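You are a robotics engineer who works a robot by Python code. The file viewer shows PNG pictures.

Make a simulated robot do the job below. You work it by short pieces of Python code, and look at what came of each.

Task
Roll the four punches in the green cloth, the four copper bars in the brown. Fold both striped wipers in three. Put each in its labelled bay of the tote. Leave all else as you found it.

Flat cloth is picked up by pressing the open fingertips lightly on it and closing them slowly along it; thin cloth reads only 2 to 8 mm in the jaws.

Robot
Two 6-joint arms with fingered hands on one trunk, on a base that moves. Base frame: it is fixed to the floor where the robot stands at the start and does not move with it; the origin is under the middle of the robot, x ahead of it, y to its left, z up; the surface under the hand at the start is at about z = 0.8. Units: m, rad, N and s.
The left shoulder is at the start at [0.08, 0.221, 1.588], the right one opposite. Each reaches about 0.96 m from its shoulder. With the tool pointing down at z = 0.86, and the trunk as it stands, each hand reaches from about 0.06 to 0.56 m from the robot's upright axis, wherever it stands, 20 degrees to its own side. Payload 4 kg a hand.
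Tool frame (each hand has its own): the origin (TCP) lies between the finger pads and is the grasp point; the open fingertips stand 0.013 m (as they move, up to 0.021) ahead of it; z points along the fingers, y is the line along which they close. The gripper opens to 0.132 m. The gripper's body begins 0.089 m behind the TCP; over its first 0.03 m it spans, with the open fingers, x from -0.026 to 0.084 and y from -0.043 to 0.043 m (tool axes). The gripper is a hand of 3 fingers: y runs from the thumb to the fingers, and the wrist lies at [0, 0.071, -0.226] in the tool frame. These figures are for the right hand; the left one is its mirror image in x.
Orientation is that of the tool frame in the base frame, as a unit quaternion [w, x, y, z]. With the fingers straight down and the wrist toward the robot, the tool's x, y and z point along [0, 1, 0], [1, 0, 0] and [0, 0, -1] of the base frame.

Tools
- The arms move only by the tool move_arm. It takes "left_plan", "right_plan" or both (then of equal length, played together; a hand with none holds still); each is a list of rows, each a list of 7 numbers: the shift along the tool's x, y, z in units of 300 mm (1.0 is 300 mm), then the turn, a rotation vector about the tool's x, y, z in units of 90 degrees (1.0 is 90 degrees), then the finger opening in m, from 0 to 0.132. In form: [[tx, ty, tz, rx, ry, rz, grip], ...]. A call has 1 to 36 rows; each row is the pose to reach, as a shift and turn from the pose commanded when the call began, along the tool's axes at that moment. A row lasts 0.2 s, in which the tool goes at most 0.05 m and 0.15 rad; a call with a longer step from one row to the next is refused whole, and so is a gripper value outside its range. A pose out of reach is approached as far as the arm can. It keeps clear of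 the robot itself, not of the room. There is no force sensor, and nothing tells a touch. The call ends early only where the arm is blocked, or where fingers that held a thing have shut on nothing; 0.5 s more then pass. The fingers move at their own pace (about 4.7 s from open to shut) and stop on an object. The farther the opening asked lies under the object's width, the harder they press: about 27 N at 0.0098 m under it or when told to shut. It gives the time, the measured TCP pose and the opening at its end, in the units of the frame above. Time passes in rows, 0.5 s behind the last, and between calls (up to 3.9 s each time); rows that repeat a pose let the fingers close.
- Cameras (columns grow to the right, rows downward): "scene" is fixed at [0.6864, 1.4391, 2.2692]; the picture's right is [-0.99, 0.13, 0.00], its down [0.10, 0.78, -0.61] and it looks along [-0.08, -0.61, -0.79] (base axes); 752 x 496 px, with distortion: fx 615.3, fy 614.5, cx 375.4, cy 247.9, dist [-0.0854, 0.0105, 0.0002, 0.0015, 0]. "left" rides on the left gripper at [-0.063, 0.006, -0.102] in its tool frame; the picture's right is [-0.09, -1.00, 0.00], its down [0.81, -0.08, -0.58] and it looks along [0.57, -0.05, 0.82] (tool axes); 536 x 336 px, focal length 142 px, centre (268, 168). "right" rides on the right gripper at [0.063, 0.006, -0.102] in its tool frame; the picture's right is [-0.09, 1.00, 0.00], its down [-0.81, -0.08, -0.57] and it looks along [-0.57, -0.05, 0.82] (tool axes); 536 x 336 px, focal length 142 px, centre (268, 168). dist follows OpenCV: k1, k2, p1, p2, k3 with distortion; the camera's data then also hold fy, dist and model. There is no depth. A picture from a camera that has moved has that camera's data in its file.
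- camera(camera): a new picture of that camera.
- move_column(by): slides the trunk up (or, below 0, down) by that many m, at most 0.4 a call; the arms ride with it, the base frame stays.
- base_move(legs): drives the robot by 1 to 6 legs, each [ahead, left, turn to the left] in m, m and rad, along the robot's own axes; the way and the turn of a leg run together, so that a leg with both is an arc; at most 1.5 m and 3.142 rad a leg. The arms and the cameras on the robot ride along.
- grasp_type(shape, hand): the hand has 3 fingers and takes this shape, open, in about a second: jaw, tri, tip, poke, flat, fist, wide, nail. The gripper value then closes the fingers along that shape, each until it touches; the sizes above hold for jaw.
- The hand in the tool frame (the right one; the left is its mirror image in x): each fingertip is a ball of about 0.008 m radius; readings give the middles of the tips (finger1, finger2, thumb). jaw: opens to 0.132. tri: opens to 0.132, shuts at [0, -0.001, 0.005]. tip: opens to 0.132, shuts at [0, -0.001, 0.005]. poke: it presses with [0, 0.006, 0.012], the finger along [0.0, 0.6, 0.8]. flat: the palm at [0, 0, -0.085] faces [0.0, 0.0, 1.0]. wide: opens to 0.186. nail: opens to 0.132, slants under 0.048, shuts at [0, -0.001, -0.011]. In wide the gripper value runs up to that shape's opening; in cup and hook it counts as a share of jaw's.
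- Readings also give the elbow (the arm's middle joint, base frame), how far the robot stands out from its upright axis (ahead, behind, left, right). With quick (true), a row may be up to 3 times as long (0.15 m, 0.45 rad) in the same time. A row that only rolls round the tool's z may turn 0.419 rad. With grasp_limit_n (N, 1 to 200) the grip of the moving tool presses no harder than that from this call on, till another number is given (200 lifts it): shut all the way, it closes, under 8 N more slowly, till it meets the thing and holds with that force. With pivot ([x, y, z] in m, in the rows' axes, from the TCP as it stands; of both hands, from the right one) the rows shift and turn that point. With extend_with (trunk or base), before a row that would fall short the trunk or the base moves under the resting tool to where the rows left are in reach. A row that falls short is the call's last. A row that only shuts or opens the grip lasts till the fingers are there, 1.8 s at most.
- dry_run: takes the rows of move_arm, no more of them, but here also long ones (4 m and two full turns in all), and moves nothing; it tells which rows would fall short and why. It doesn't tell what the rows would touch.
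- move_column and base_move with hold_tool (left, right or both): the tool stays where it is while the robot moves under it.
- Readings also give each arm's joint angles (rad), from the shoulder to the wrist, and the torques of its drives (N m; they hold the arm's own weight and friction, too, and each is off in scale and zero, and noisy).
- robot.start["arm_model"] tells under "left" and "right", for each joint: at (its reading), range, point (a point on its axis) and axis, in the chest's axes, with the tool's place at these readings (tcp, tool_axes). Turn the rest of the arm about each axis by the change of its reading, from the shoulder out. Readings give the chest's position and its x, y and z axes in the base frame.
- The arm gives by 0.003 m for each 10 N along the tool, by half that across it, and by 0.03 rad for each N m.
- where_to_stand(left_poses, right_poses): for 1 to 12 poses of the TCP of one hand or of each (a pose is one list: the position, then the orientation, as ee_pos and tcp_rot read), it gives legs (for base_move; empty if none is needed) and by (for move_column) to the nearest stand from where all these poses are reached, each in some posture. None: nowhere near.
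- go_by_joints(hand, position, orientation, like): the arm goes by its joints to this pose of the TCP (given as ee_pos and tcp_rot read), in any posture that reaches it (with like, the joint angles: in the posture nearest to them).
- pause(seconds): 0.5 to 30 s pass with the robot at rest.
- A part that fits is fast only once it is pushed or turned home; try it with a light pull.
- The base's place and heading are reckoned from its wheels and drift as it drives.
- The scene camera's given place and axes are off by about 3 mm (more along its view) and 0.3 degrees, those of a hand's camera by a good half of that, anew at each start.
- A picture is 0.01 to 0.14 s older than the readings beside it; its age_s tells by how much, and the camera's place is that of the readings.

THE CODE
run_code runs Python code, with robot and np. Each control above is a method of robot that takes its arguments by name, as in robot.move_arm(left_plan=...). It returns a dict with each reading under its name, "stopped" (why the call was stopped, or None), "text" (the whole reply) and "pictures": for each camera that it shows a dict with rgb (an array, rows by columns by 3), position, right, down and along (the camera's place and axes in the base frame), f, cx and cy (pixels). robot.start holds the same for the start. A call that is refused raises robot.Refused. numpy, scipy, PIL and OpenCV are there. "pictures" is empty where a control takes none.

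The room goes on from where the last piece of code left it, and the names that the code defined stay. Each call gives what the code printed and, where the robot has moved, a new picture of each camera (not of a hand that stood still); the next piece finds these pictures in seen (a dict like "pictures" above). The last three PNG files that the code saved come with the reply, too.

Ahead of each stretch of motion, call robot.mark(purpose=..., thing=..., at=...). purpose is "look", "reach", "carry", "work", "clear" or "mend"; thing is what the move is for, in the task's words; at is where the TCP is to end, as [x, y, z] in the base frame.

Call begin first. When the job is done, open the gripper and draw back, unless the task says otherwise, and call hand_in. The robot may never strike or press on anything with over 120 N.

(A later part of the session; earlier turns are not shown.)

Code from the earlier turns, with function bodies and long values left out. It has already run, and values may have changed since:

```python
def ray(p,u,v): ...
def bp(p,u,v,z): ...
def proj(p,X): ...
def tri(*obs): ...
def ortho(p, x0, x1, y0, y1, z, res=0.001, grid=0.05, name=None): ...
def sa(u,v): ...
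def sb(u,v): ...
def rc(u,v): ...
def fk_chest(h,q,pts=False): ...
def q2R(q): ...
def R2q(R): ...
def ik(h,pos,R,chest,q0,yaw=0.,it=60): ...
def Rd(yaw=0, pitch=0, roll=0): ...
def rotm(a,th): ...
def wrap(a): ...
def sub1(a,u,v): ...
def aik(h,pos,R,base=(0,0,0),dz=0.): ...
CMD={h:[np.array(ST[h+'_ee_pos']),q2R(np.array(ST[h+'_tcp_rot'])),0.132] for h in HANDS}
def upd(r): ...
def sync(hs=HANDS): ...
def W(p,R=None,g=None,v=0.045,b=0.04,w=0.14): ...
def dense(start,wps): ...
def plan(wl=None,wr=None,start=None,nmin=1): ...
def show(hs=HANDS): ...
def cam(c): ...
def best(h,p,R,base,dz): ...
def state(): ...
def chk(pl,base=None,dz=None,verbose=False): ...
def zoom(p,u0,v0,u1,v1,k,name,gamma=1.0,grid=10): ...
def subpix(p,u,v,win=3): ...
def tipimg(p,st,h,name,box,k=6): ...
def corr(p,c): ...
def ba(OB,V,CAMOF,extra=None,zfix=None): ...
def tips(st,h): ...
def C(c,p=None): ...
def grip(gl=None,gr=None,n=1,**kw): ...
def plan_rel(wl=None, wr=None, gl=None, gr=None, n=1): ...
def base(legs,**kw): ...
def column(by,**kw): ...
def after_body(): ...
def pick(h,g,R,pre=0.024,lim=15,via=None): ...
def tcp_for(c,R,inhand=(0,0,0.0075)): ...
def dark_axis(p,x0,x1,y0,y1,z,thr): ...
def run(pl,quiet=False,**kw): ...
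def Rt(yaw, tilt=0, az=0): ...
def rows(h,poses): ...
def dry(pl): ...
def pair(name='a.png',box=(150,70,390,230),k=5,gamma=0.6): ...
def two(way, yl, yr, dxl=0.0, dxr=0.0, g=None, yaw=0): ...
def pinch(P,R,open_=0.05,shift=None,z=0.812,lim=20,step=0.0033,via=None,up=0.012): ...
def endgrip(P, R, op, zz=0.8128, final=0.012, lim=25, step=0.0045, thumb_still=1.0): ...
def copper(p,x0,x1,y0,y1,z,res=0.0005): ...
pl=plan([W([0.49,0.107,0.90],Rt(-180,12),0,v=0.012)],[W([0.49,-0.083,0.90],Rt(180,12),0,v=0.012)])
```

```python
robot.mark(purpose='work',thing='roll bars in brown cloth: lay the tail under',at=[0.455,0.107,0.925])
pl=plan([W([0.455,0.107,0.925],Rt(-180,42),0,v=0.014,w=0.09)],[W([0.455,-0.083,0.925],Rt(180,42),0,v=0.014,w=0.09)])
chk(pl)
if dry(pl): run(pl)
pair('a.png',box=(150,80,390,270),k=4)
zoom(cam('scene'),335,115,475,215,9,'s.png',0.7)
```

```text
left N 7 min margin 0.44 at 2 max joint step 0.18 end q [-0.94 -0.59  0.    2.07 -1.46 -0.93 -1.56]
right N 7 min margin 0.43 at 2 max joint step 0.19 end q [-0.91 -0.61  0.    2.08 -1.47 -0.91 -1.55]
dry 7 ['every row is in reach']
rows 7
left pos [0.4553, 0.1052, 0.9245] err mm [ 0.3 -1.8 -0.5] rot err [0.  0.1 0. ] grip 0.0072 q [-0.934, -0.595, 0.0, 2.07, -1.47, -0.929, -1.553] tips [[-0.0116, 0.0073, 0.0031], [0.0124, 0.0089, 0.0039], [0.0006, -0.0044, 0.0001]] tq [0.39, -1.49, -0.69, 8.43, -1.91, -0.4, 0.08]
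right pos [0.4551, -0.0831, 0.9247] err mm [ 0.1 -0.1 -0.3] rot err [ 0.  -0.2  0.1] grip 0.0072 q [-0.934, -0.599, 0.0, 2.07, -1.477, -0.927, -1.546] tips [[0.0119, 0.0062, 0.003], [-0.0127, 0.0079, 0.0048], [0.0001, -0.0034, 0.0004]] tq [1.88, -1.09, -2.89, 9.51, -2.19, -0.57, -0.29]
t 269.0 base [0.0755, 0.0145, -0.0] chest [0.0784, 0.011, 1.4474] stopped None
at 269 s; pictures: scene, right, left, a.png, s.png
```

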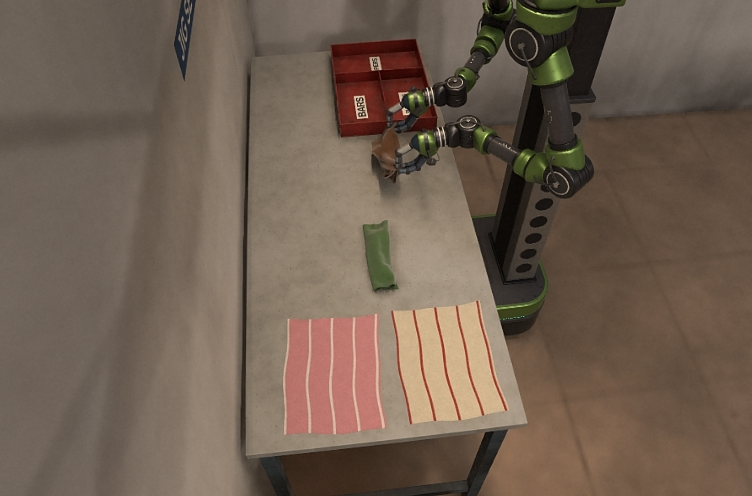

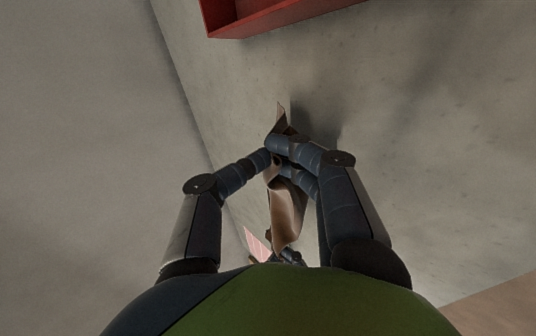

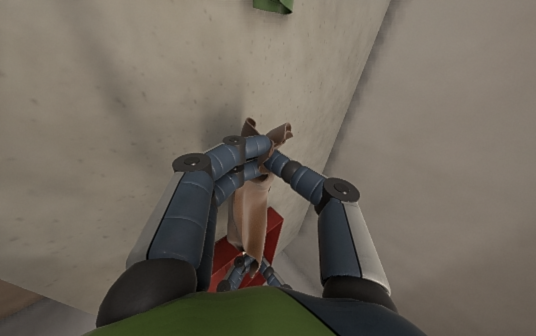

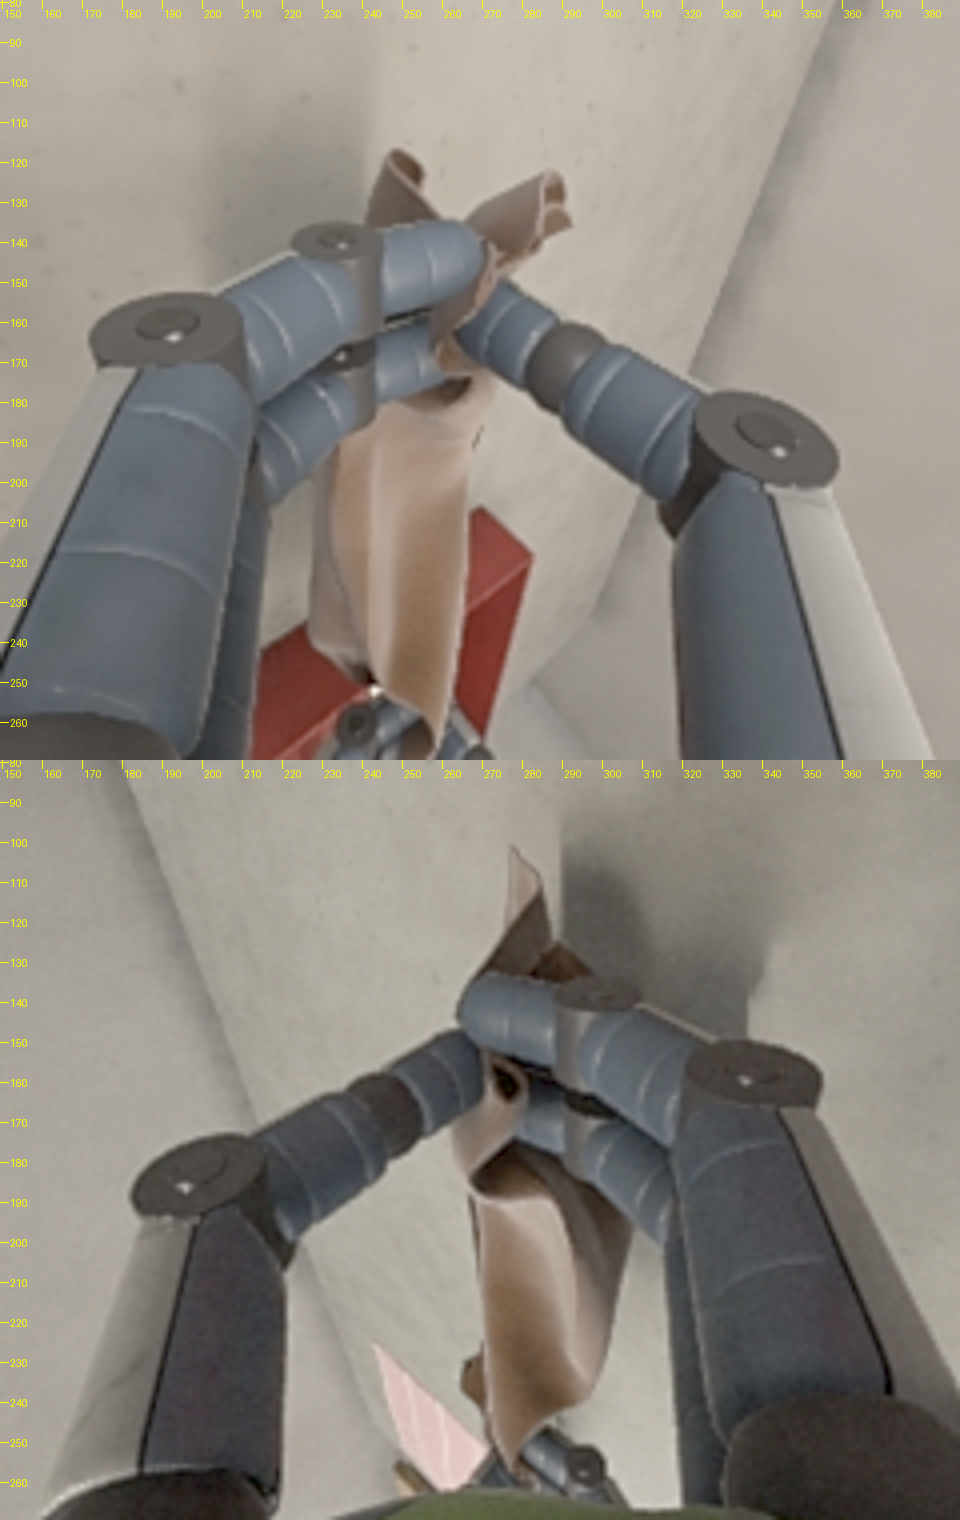

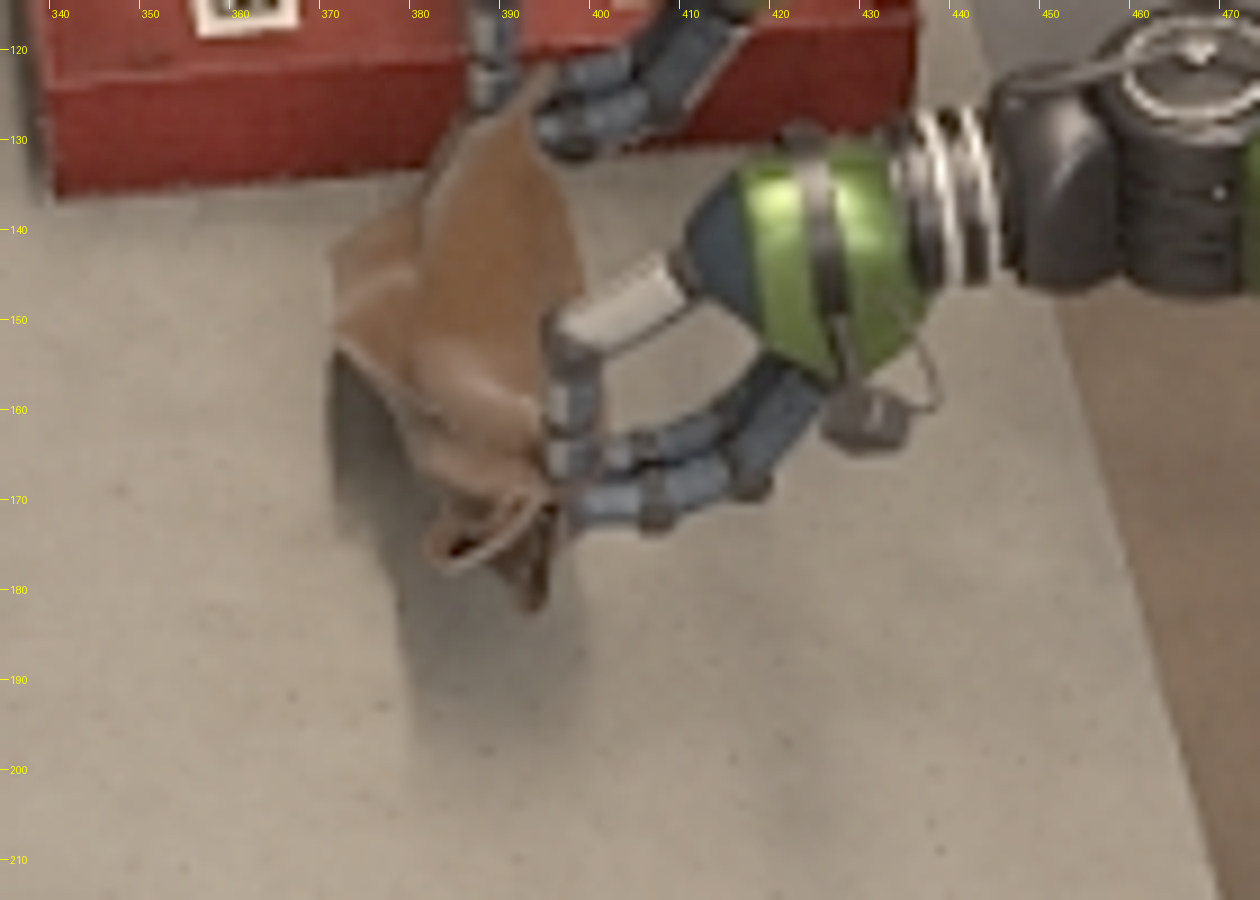

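```python
robot.mark(purpose='mend',thing='caught corner of the brown roll',at=[0.44,0.112,0.82])
way=[(0.47,0.89,22,0.107,-0.083,0.016),(0.448,0.84,4,0.107,-0.083,0.012),(0.443,0.821,2,0.1115,-0.0865,0.007)]
pl=plan([W([x,yl,z],Rt(-180,t),0,v=v,w=0.09,b=0.015) for x,z,t,yl,yr,v in way],[W([x,yr,z],Rt(180,t),0,v=v,w=0.09,b=0.015) for x,z,t,yl,yr,v in way])
chk(pl)
run(pl)
pair('a.png',box=(150,80,390,270),k=4)
zoom(cam('scene'),335,115,475,215,9,'s.png',0.7)
```

```text
left N 12 min margin 0.47 at 2 max joint step 0.17 end q [-0.54 -0.37  0.    1.93 -0.44 -0.96 -2.46]
right N 12 min margin 0.47 at 2 max joint step 0.18 end q [-0.52 -0.38  0.    1.94 -0.42 -0.94 -2.48]
rows 12
left pos [0.4433, 0.1098, 0.8218] err mm [ 0.3 -1.7  0.8] rot err [ 0.1 -0.   0.2] grip 0.0072 q [-0.534, -0.374, 0.0, 1.939, -0.433, -0.955, -2.466] tips [[-0.0116, 0.0073, 0.0031], [0.0128, 0.0081, 0.0041], [0.0006, -0.0044, 0.0001]] tq [-0.47, 1.38, -0.75, 5.68, -0.51, 0.21, 0.09]
right pos [0.4435, -0.0869, 0.8225] err mm [ 0.5 -0.4  1.5] rot err [ 0.2 -0.1  0. ] grip 0.0066 q [-0.534, -0.374, 0.0, 1.943, -0.431, -0.951, -2.466] tips [[0.0119, 0.0062, 0.003], [-0.0127, 0.0079, 0.0048], [0.0001, -0.0034, 0.0004]] tq [1.99, 1.69, -2.89, 6.54, -0.67, 0.32, -0.2]
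t 272.3 base [0.0755, 0.0145, -0.0] chest [0.0782, 0.0109, 1.4475] stopped None
at 273 s; pictures: scene, right, left, a.png, s.png
```

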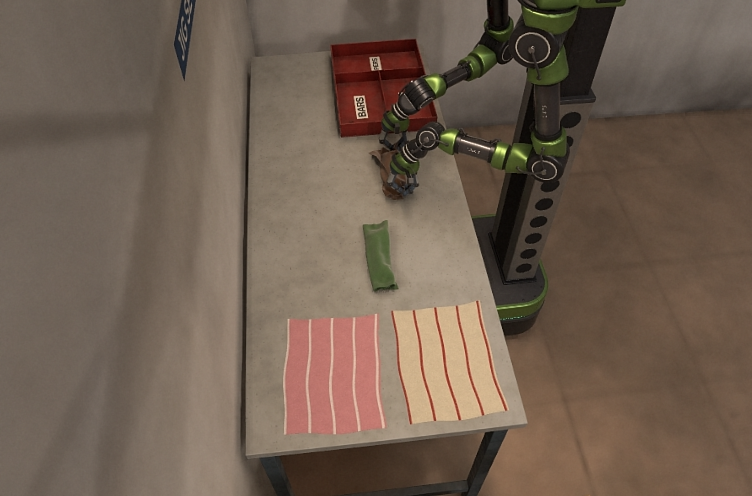

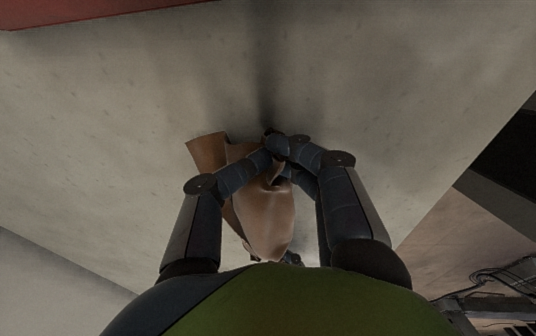

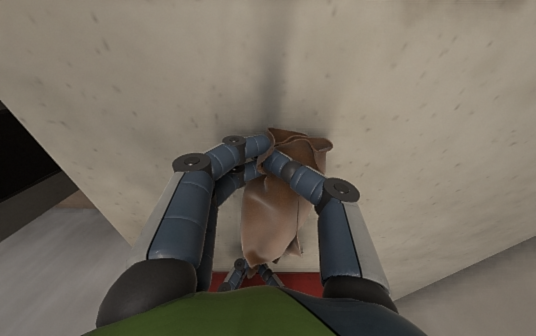

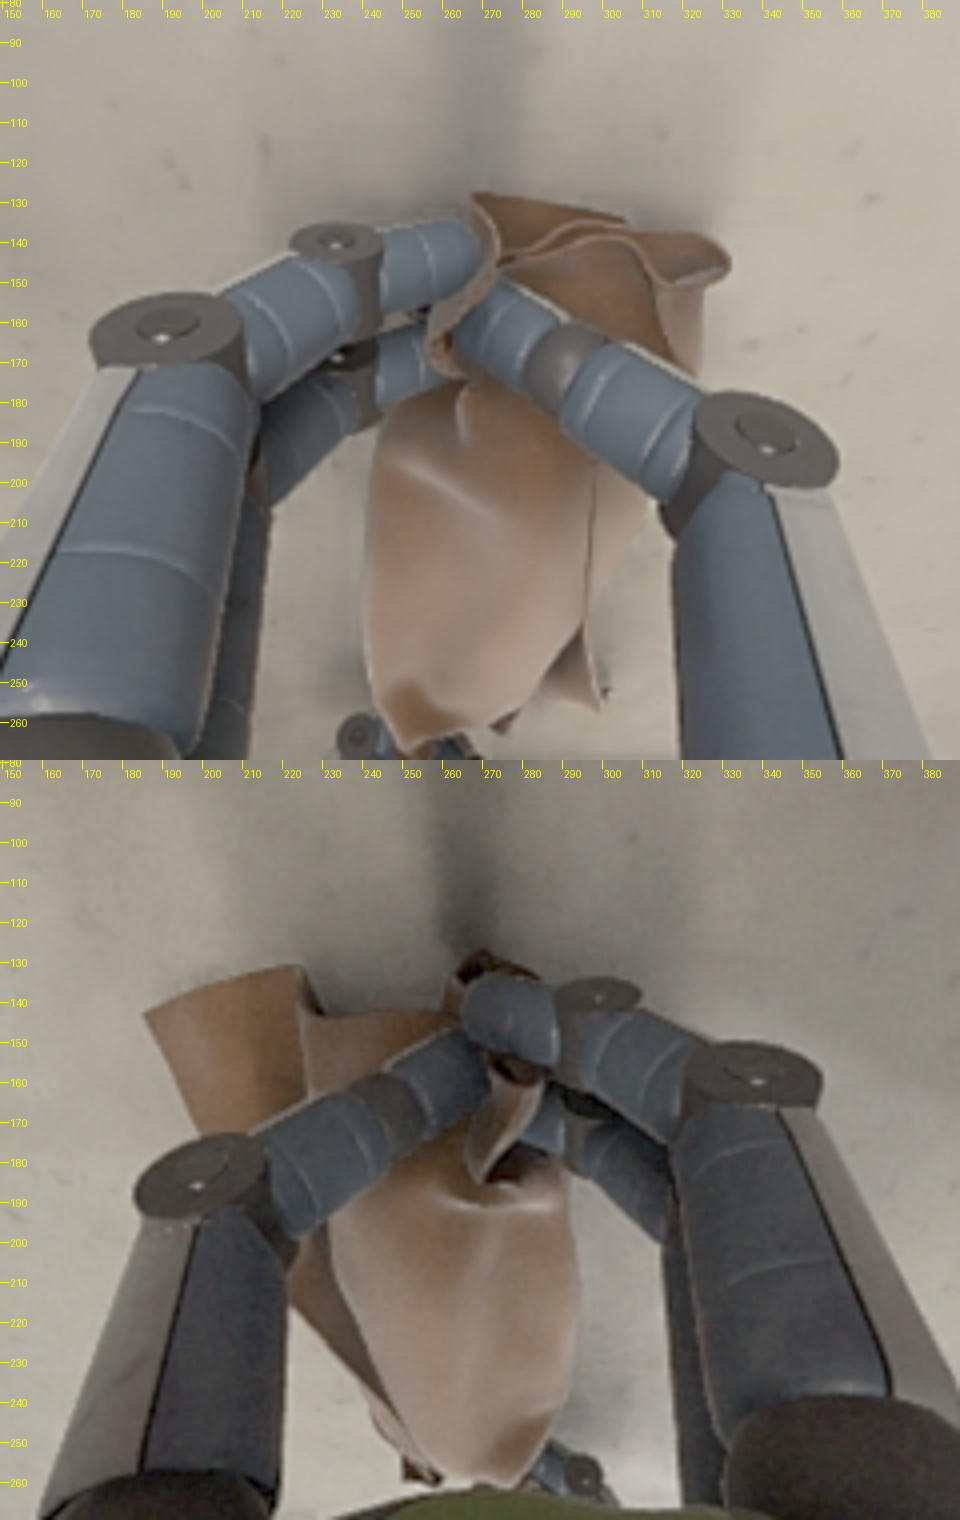

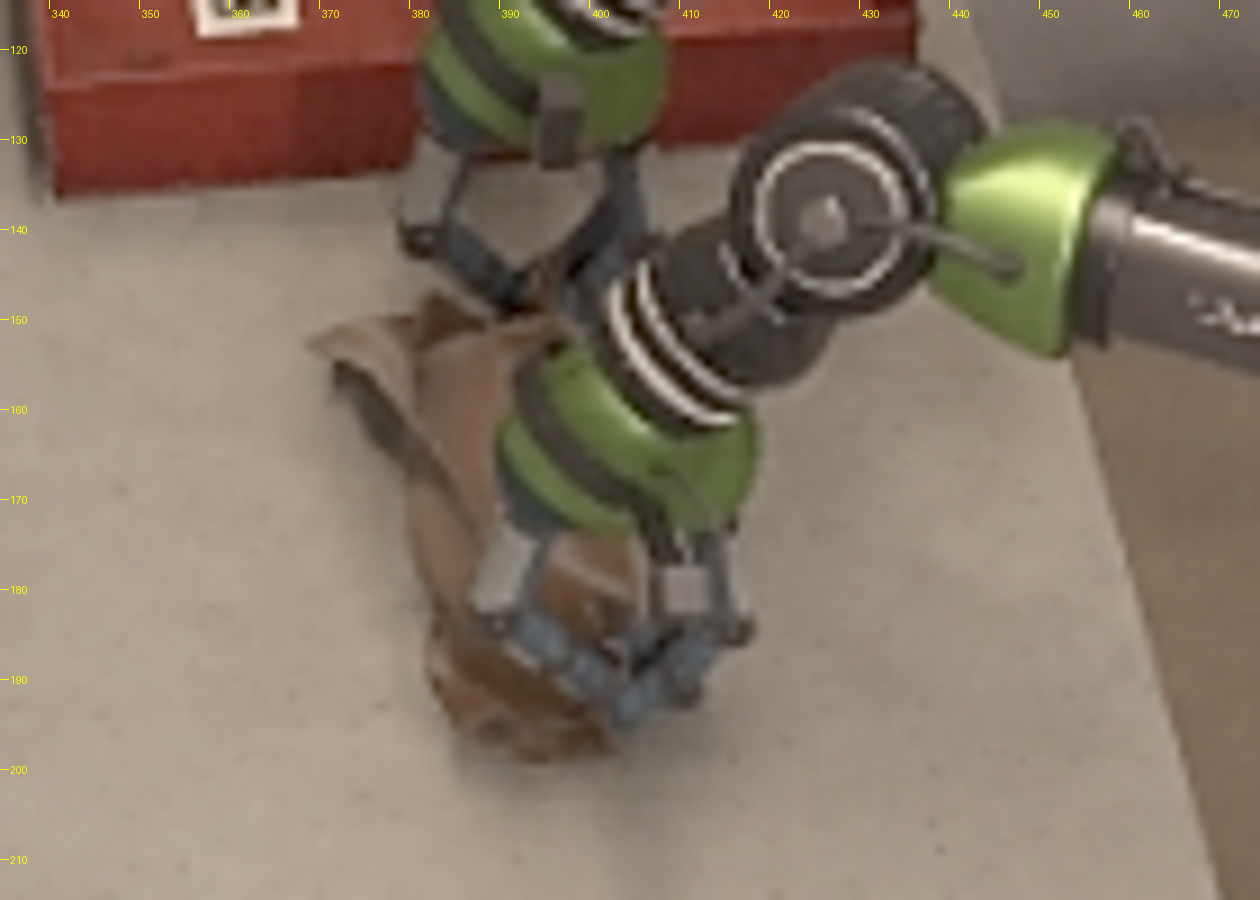

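```python
robot.mark(purpose='mend',thing='caught corner of the brown roll',at=[0.452,0.1135,0.845])
p0=CMD['left'][0].copy(); R=CMD['left'][1]
pl={'left':[[np.array([0.443,0.1125,0.8175]),R,0.0]]}
for k in range(1,7): pl['left'].append([np.array([0.443+0.010*k/6,0.1125,0.8175]),R,0.007+0.033*k/6])
st={'left':pl['left'][-1]}
pl['left']+=plan([W([0.453,0.1135,0.848],R,0.04,v=0.02)],None,start=st)['left']
try: run(pl)
except RuntimeError as e: print(e)
pL=C('left',cam('left'))
zoom(pL,200,95,350,245,7,'a.png',0.6)
ortho(pL,0.39,0.55,0.02,0.17,0.808,0.0002,0.01,'l.png')
zoom(cam('scene'),360,160,430,215,16,'s.png',0.7)
```

```text
rows 10
left pos [0.4529, 0.1123, 0.8481] err mm [-0.1 -1.2  0.1] rot err [ 0.1 -0.   0. ] grip 0.0402 q [-0.506, -0.358, 0.0, 2.005, -0.393, -1.016, -2.538] tips [[-0.0121, 0.0274, 0.0047], [0.0122, 0.0271, 0.0055], [0.0006, -0.0291, 0.0042]] tq [0.59, 2.65, -0.7, 6.64, -0.28, 0.28, 0.04]
t 275.1 base [0.0755, 0.0145, -0.0] chest [0.0781, 0.011, 1.4475] stopped None
at 275 s; pictures: scene, left, a.png, l.png, s.png
```

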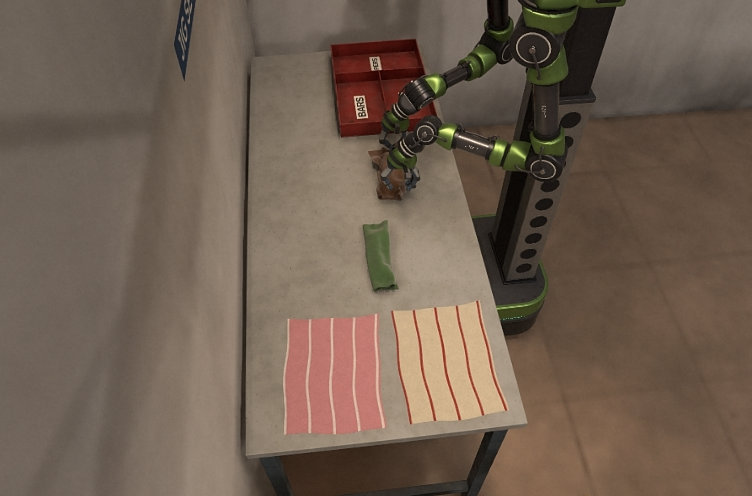

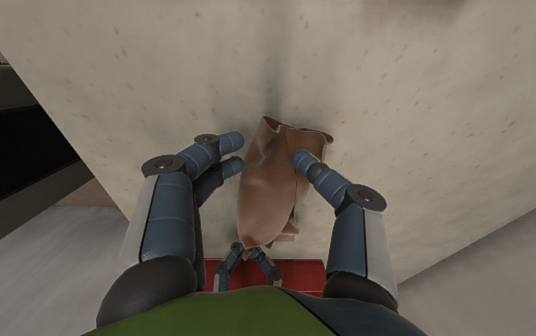

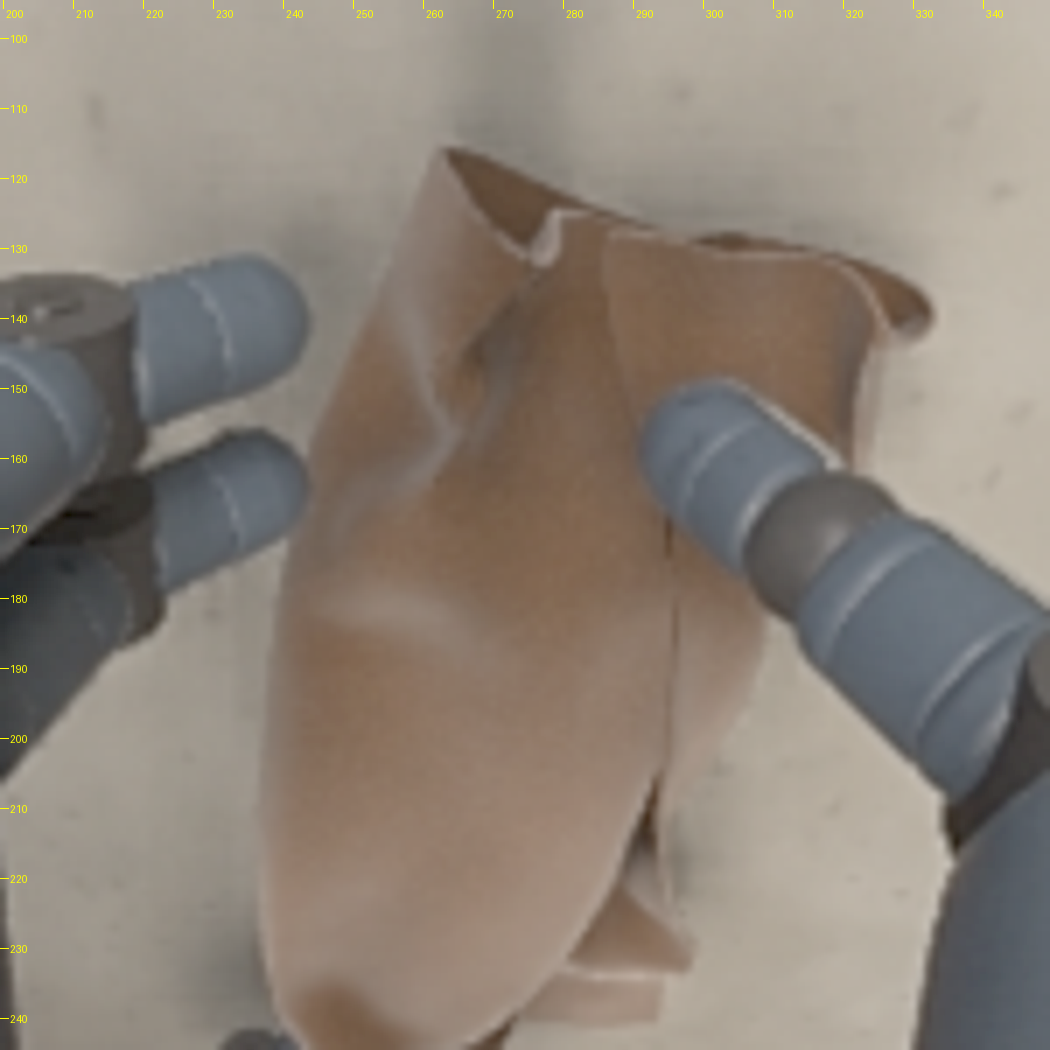

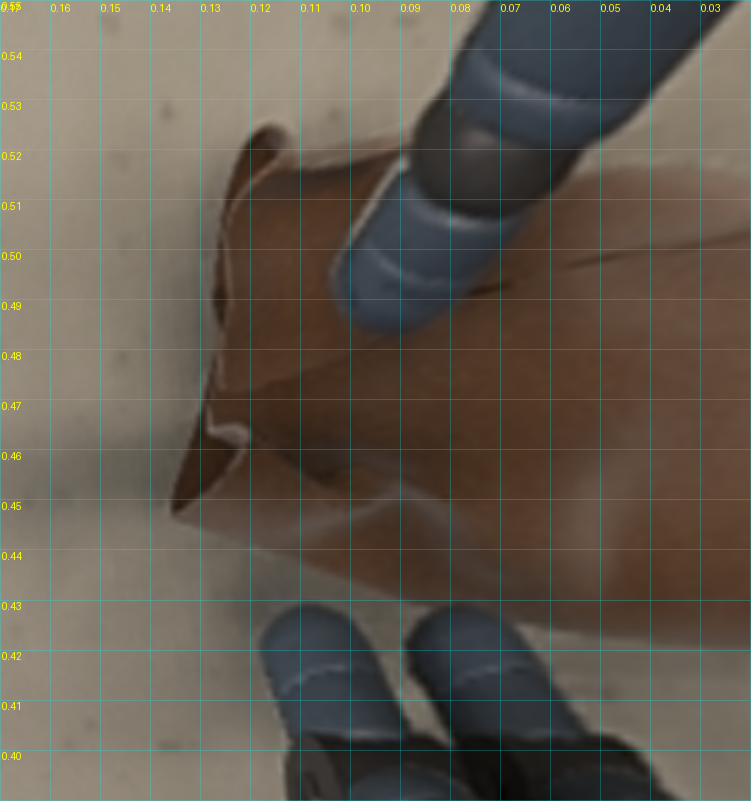

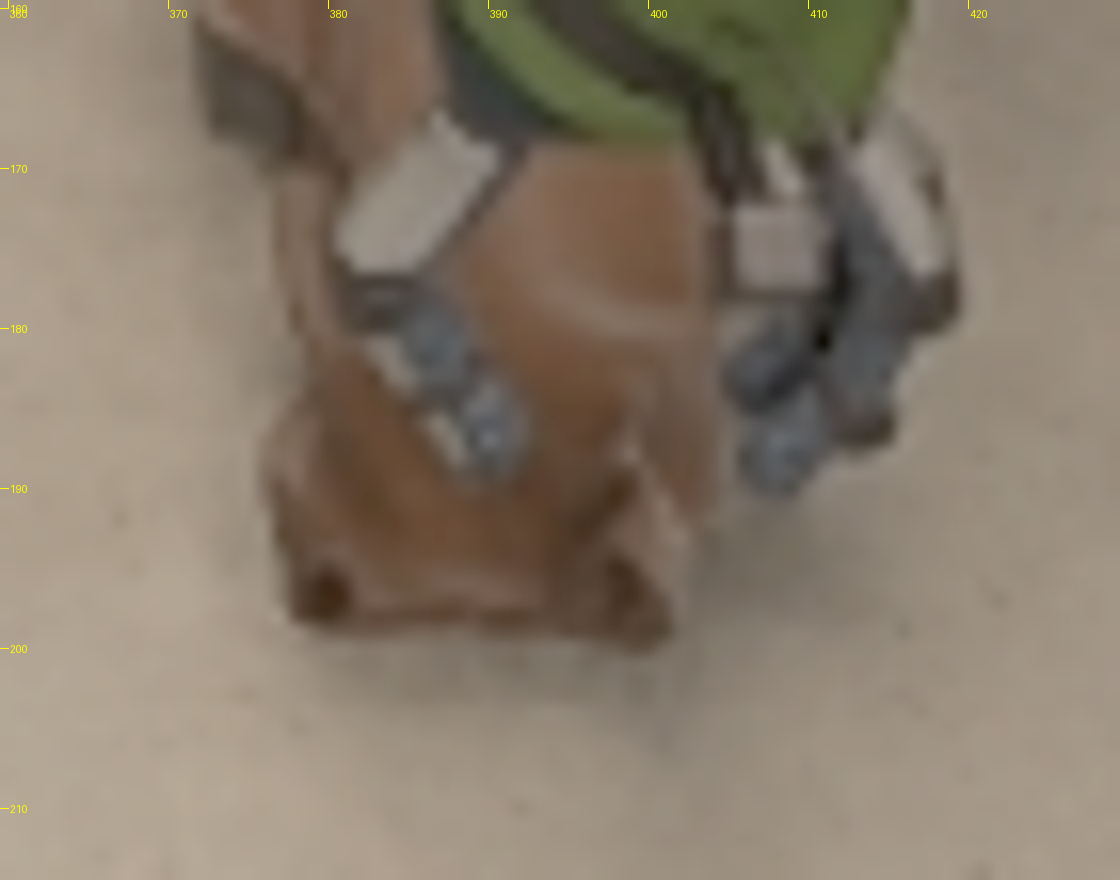

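```python
robot.mark(purpose='mend',thing='left end of the brown roll',at=[0.452,0.112,0.813])
r=endgrip({'left':(0.4675,0.1125)},{'left':Rt(-180,2)},{'left':0.032},lim=30,thumb_still=1.0,step=0.004)
pL=C('left',cam('left'))
zoom(pL,200,95,350,245,7,'a.png',0.6)
```

```text
rows 12
left pos [0.4521, 0.1107, 0.8128] err mm [-0.5 -1.8  0. ] rot err [0.1 0.1 0. ] grip 0.009 q [-0.513, -0.349, 0.0, 1.897, -0.422, -0.927, -2.484] tips [[-0.0116, 0.0071, 0.0028], [0.0119, 0.0077, 0.0023], [0.0007, -0.0045, -0.0014]] tq [0.21, 2.59, -0.63, 6.5, -0.58, 0.51, 0.12]
t 278.0 base [0.0755, 0.0145, -0.0] chest [0.0778, 0.011, 1.4475] stopped None
at 278 s; pictures: scene, left, a.png
```

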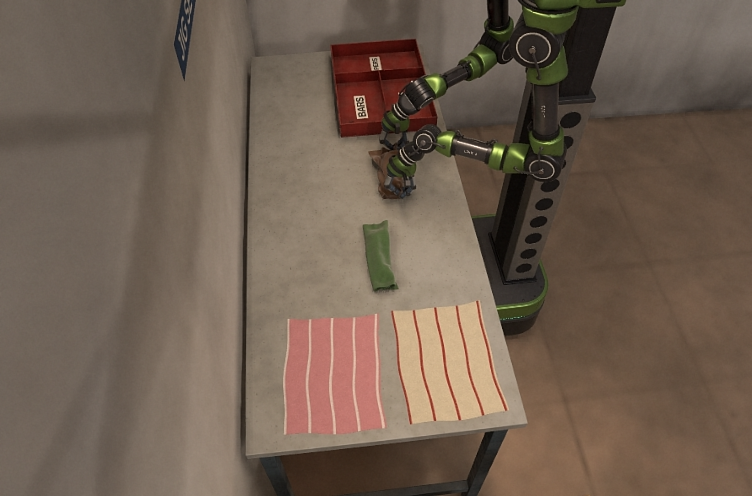

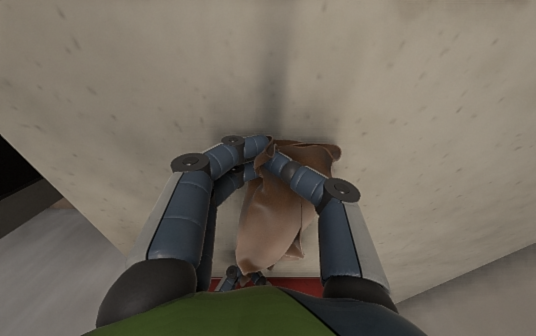

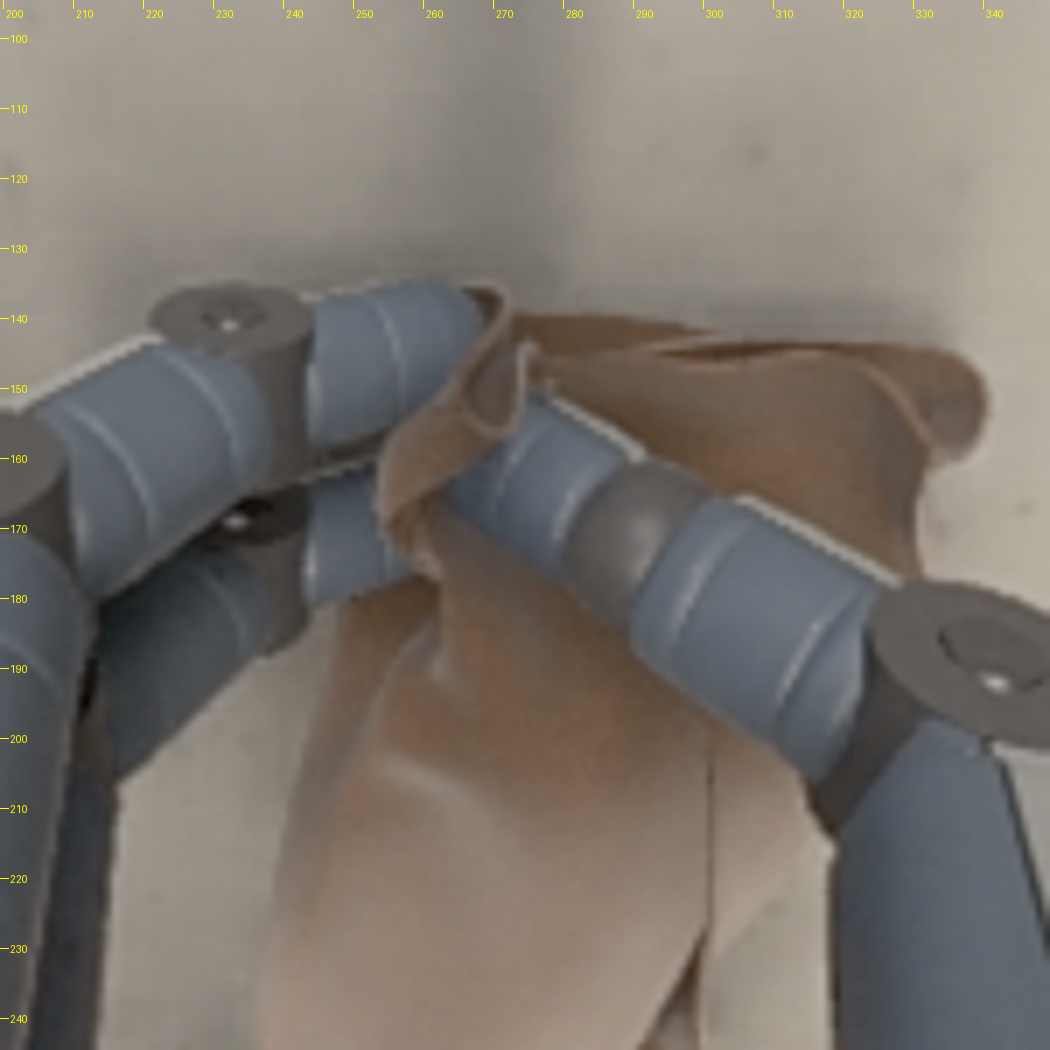

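```python
robot.mark(purpose='work',thing='roll bars in brown cloth: lay the tail under',at=[0.455,0.107,0.87])
pl=plan([W([0.452,0.1075,0.833],None,0,v=0.008,b=0.008),W([0.455,0.107,0.865],Rt(-180,5),0,v=0.01)],[W([0.448,-0.083,0.833],None,0,v=0.008,b=0.008),W([0.455,-0.083,0.865],Rt(180,5),0,v=0.01)])
run(pl)
pair('a.png',box=(150,80,390,270),k=4)
zoom(cam('scene'),335,115,475,215,9,'s.png',0.7)
```

```text
rows 6
left pos [0.4549, 0.1053, 0.8632] err mm [-0.1 -1.7 -1.8] rot err [-0.2  0.1 -0.1] grip 0.0087 q [-0.546, -0.375, 0.0, 2.049, -0.445, -1.014, -2.487] tips [[-0.0116, 0.0071, 0.0028], [0.0119, 0.0077, 0.0023], [0.0007, -0.0045, -0.0014]] tq [0.45, 2.91, -0.49, 8.17, -1.0, 0.56, 0.06]
right pos [0.455, -0.0832, 0.8653] err mm [ 0.  -0.2  0.3] rot err [0.1 0.1 0.1] grip 0.0063 q [-0.546, -0.375, 0.0, 2.056, -0.442, -1.019, -2.492] tips [[0.0119, 0.0062, 0.003], [-0.0127, 0.0079, 0.0048], [0.0001, -0.0034, 0.0004]] tq [1.96, 3.8, -3.08, 8.65, -1.41, 0.57, -0.25]
t 279.7 base [0.0755, 0.0145, -0.0] chest [0.0789, 0.011, 1.4474] stopped None
at 280 s; pictures: scene, right, left, a.png, s.png
```

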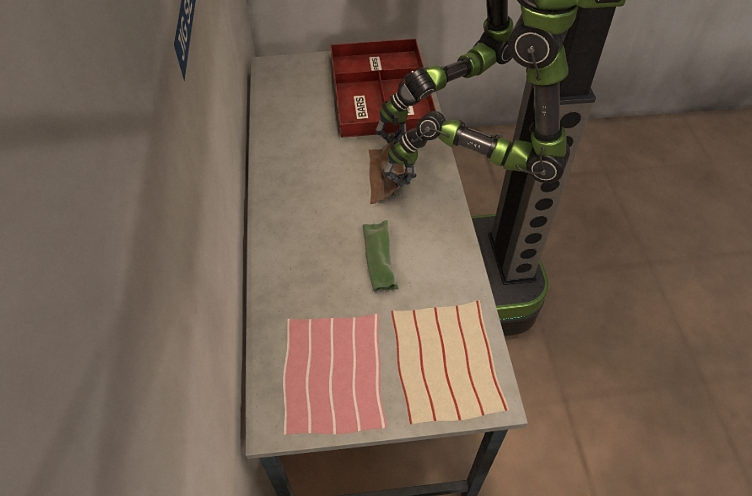

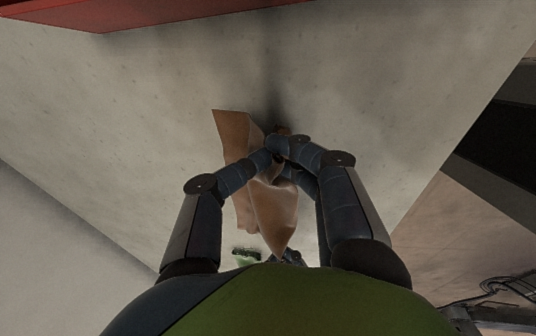

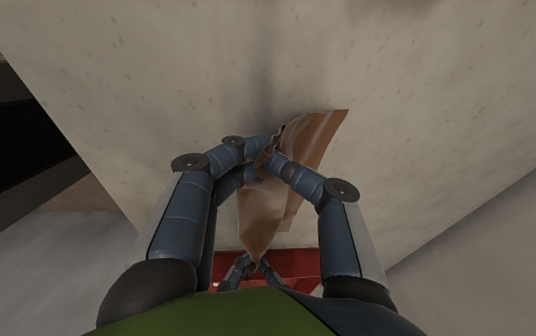

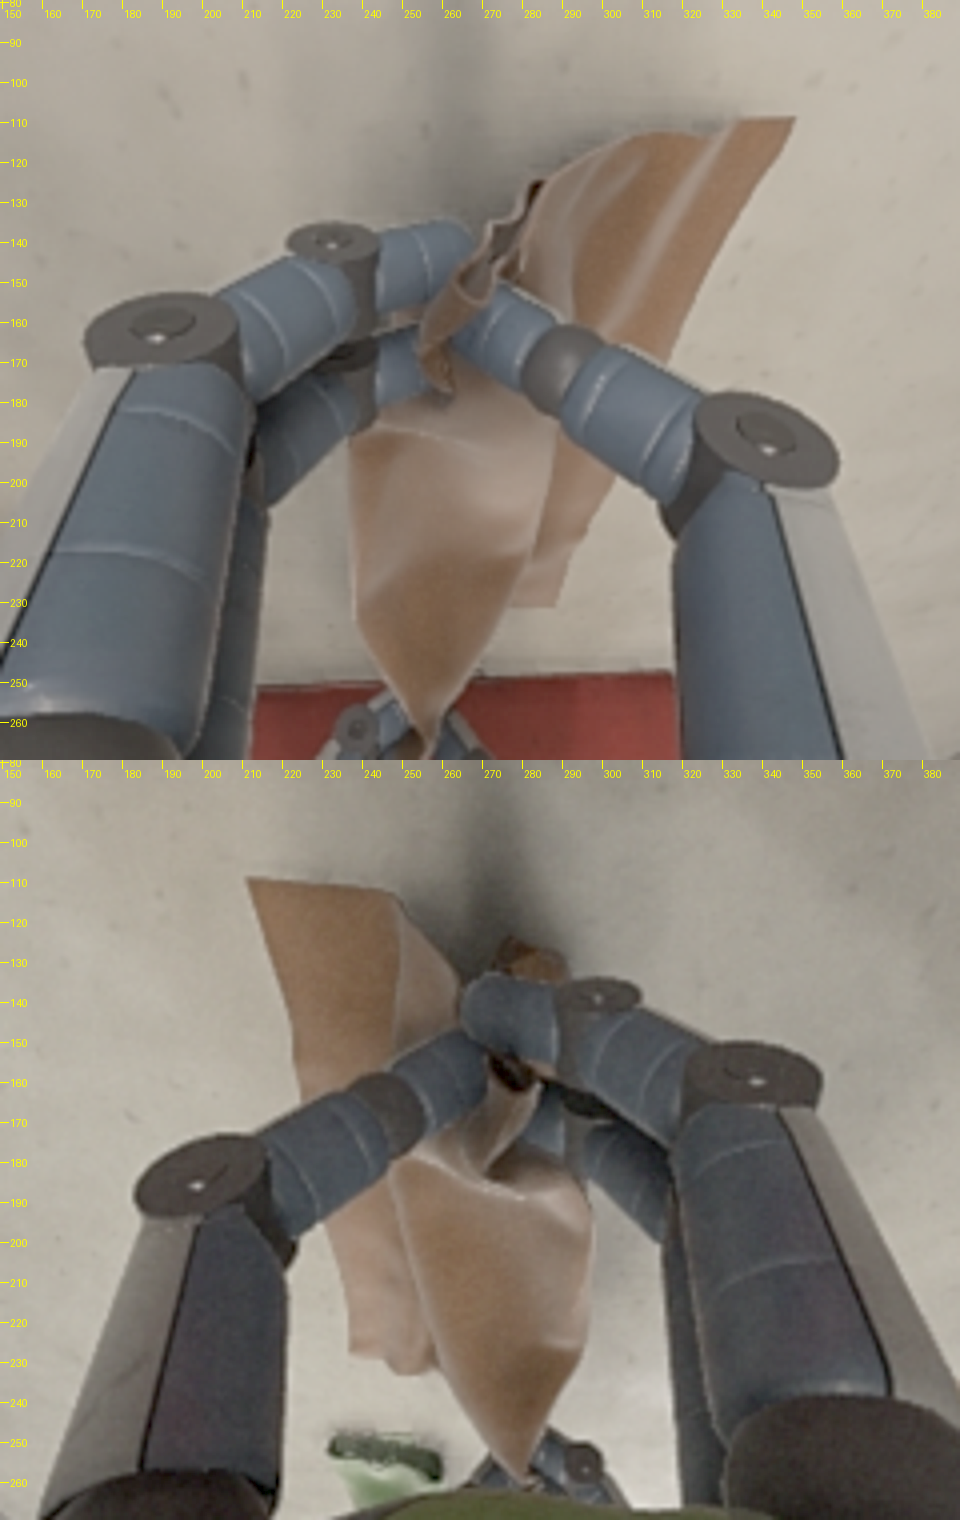

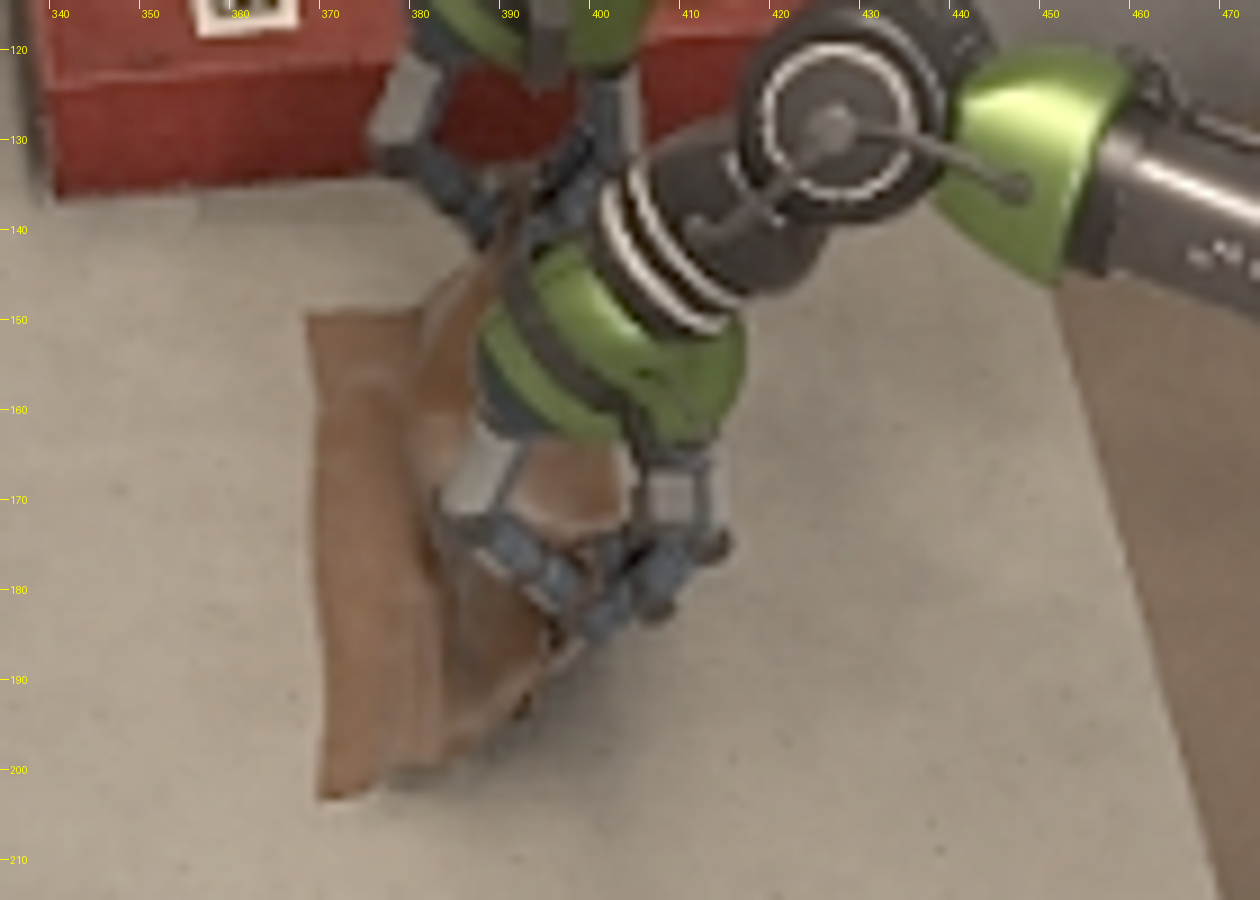

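```python
robot.mark(purpose='work',thing='roll bars in brown cloth: lay the tail under',at=[0.46,0.107,0.935])
pl=plan([W([0.46,0.107,0.935],Rt(-180,45),0,v=0.016,w=0.1)],[W([0.46,-0.083,0.935],Rt(180,45),0,v=0.016,w=0.1)])
run(pl)
pair('a.png',box=(150,80,390,270),k=4)
zoom(cam('scene'),335,115,475,215,9,'s.png',0.7)
```

```text
rows 9
left pos [0.4606, 0.1053, 0.9341] err mm [ 0.6 -1.7 -0.9] rot err [-0.1  0.4  0.1] grip 0.0066 q [-0.934, -0.595, 0.0, 2.07, -1.527, -0.93, -1.518] tips [[-0.0112, 0.0081, 0.0031], [0.0119, 0.0076, 0.0039], [0.0004, -0.003, -0.0015]] tq [0.4, -0.69, -0.67, 8.84, -1.81, -0.55, -0.07]
right pos [0.4598, -0.0822, 0.9348] err mm [-0.2  0.8 -0.2] rot err [0.1 0.1 0.1] grip 0.0057 q [-0.939, -0.599, 0.0, 2.07, -1.534, -0.932, -1.51] tips [[0.0119, 0.0062, 0.003], [-0.0127, 0.0079, 0.0048], [0.0001, -0.0034, 0.0004]] tq [2.41, -0.53, -3.12, 9.4, -2.16, -0.56, -0.32]
t 282.6 base [0.0755, 0.0145, -0.0] chest [0.0784, 0.011, 1.4474] stopped None
at 283 s; pictures: scene, right, left, a.png, s.png
```

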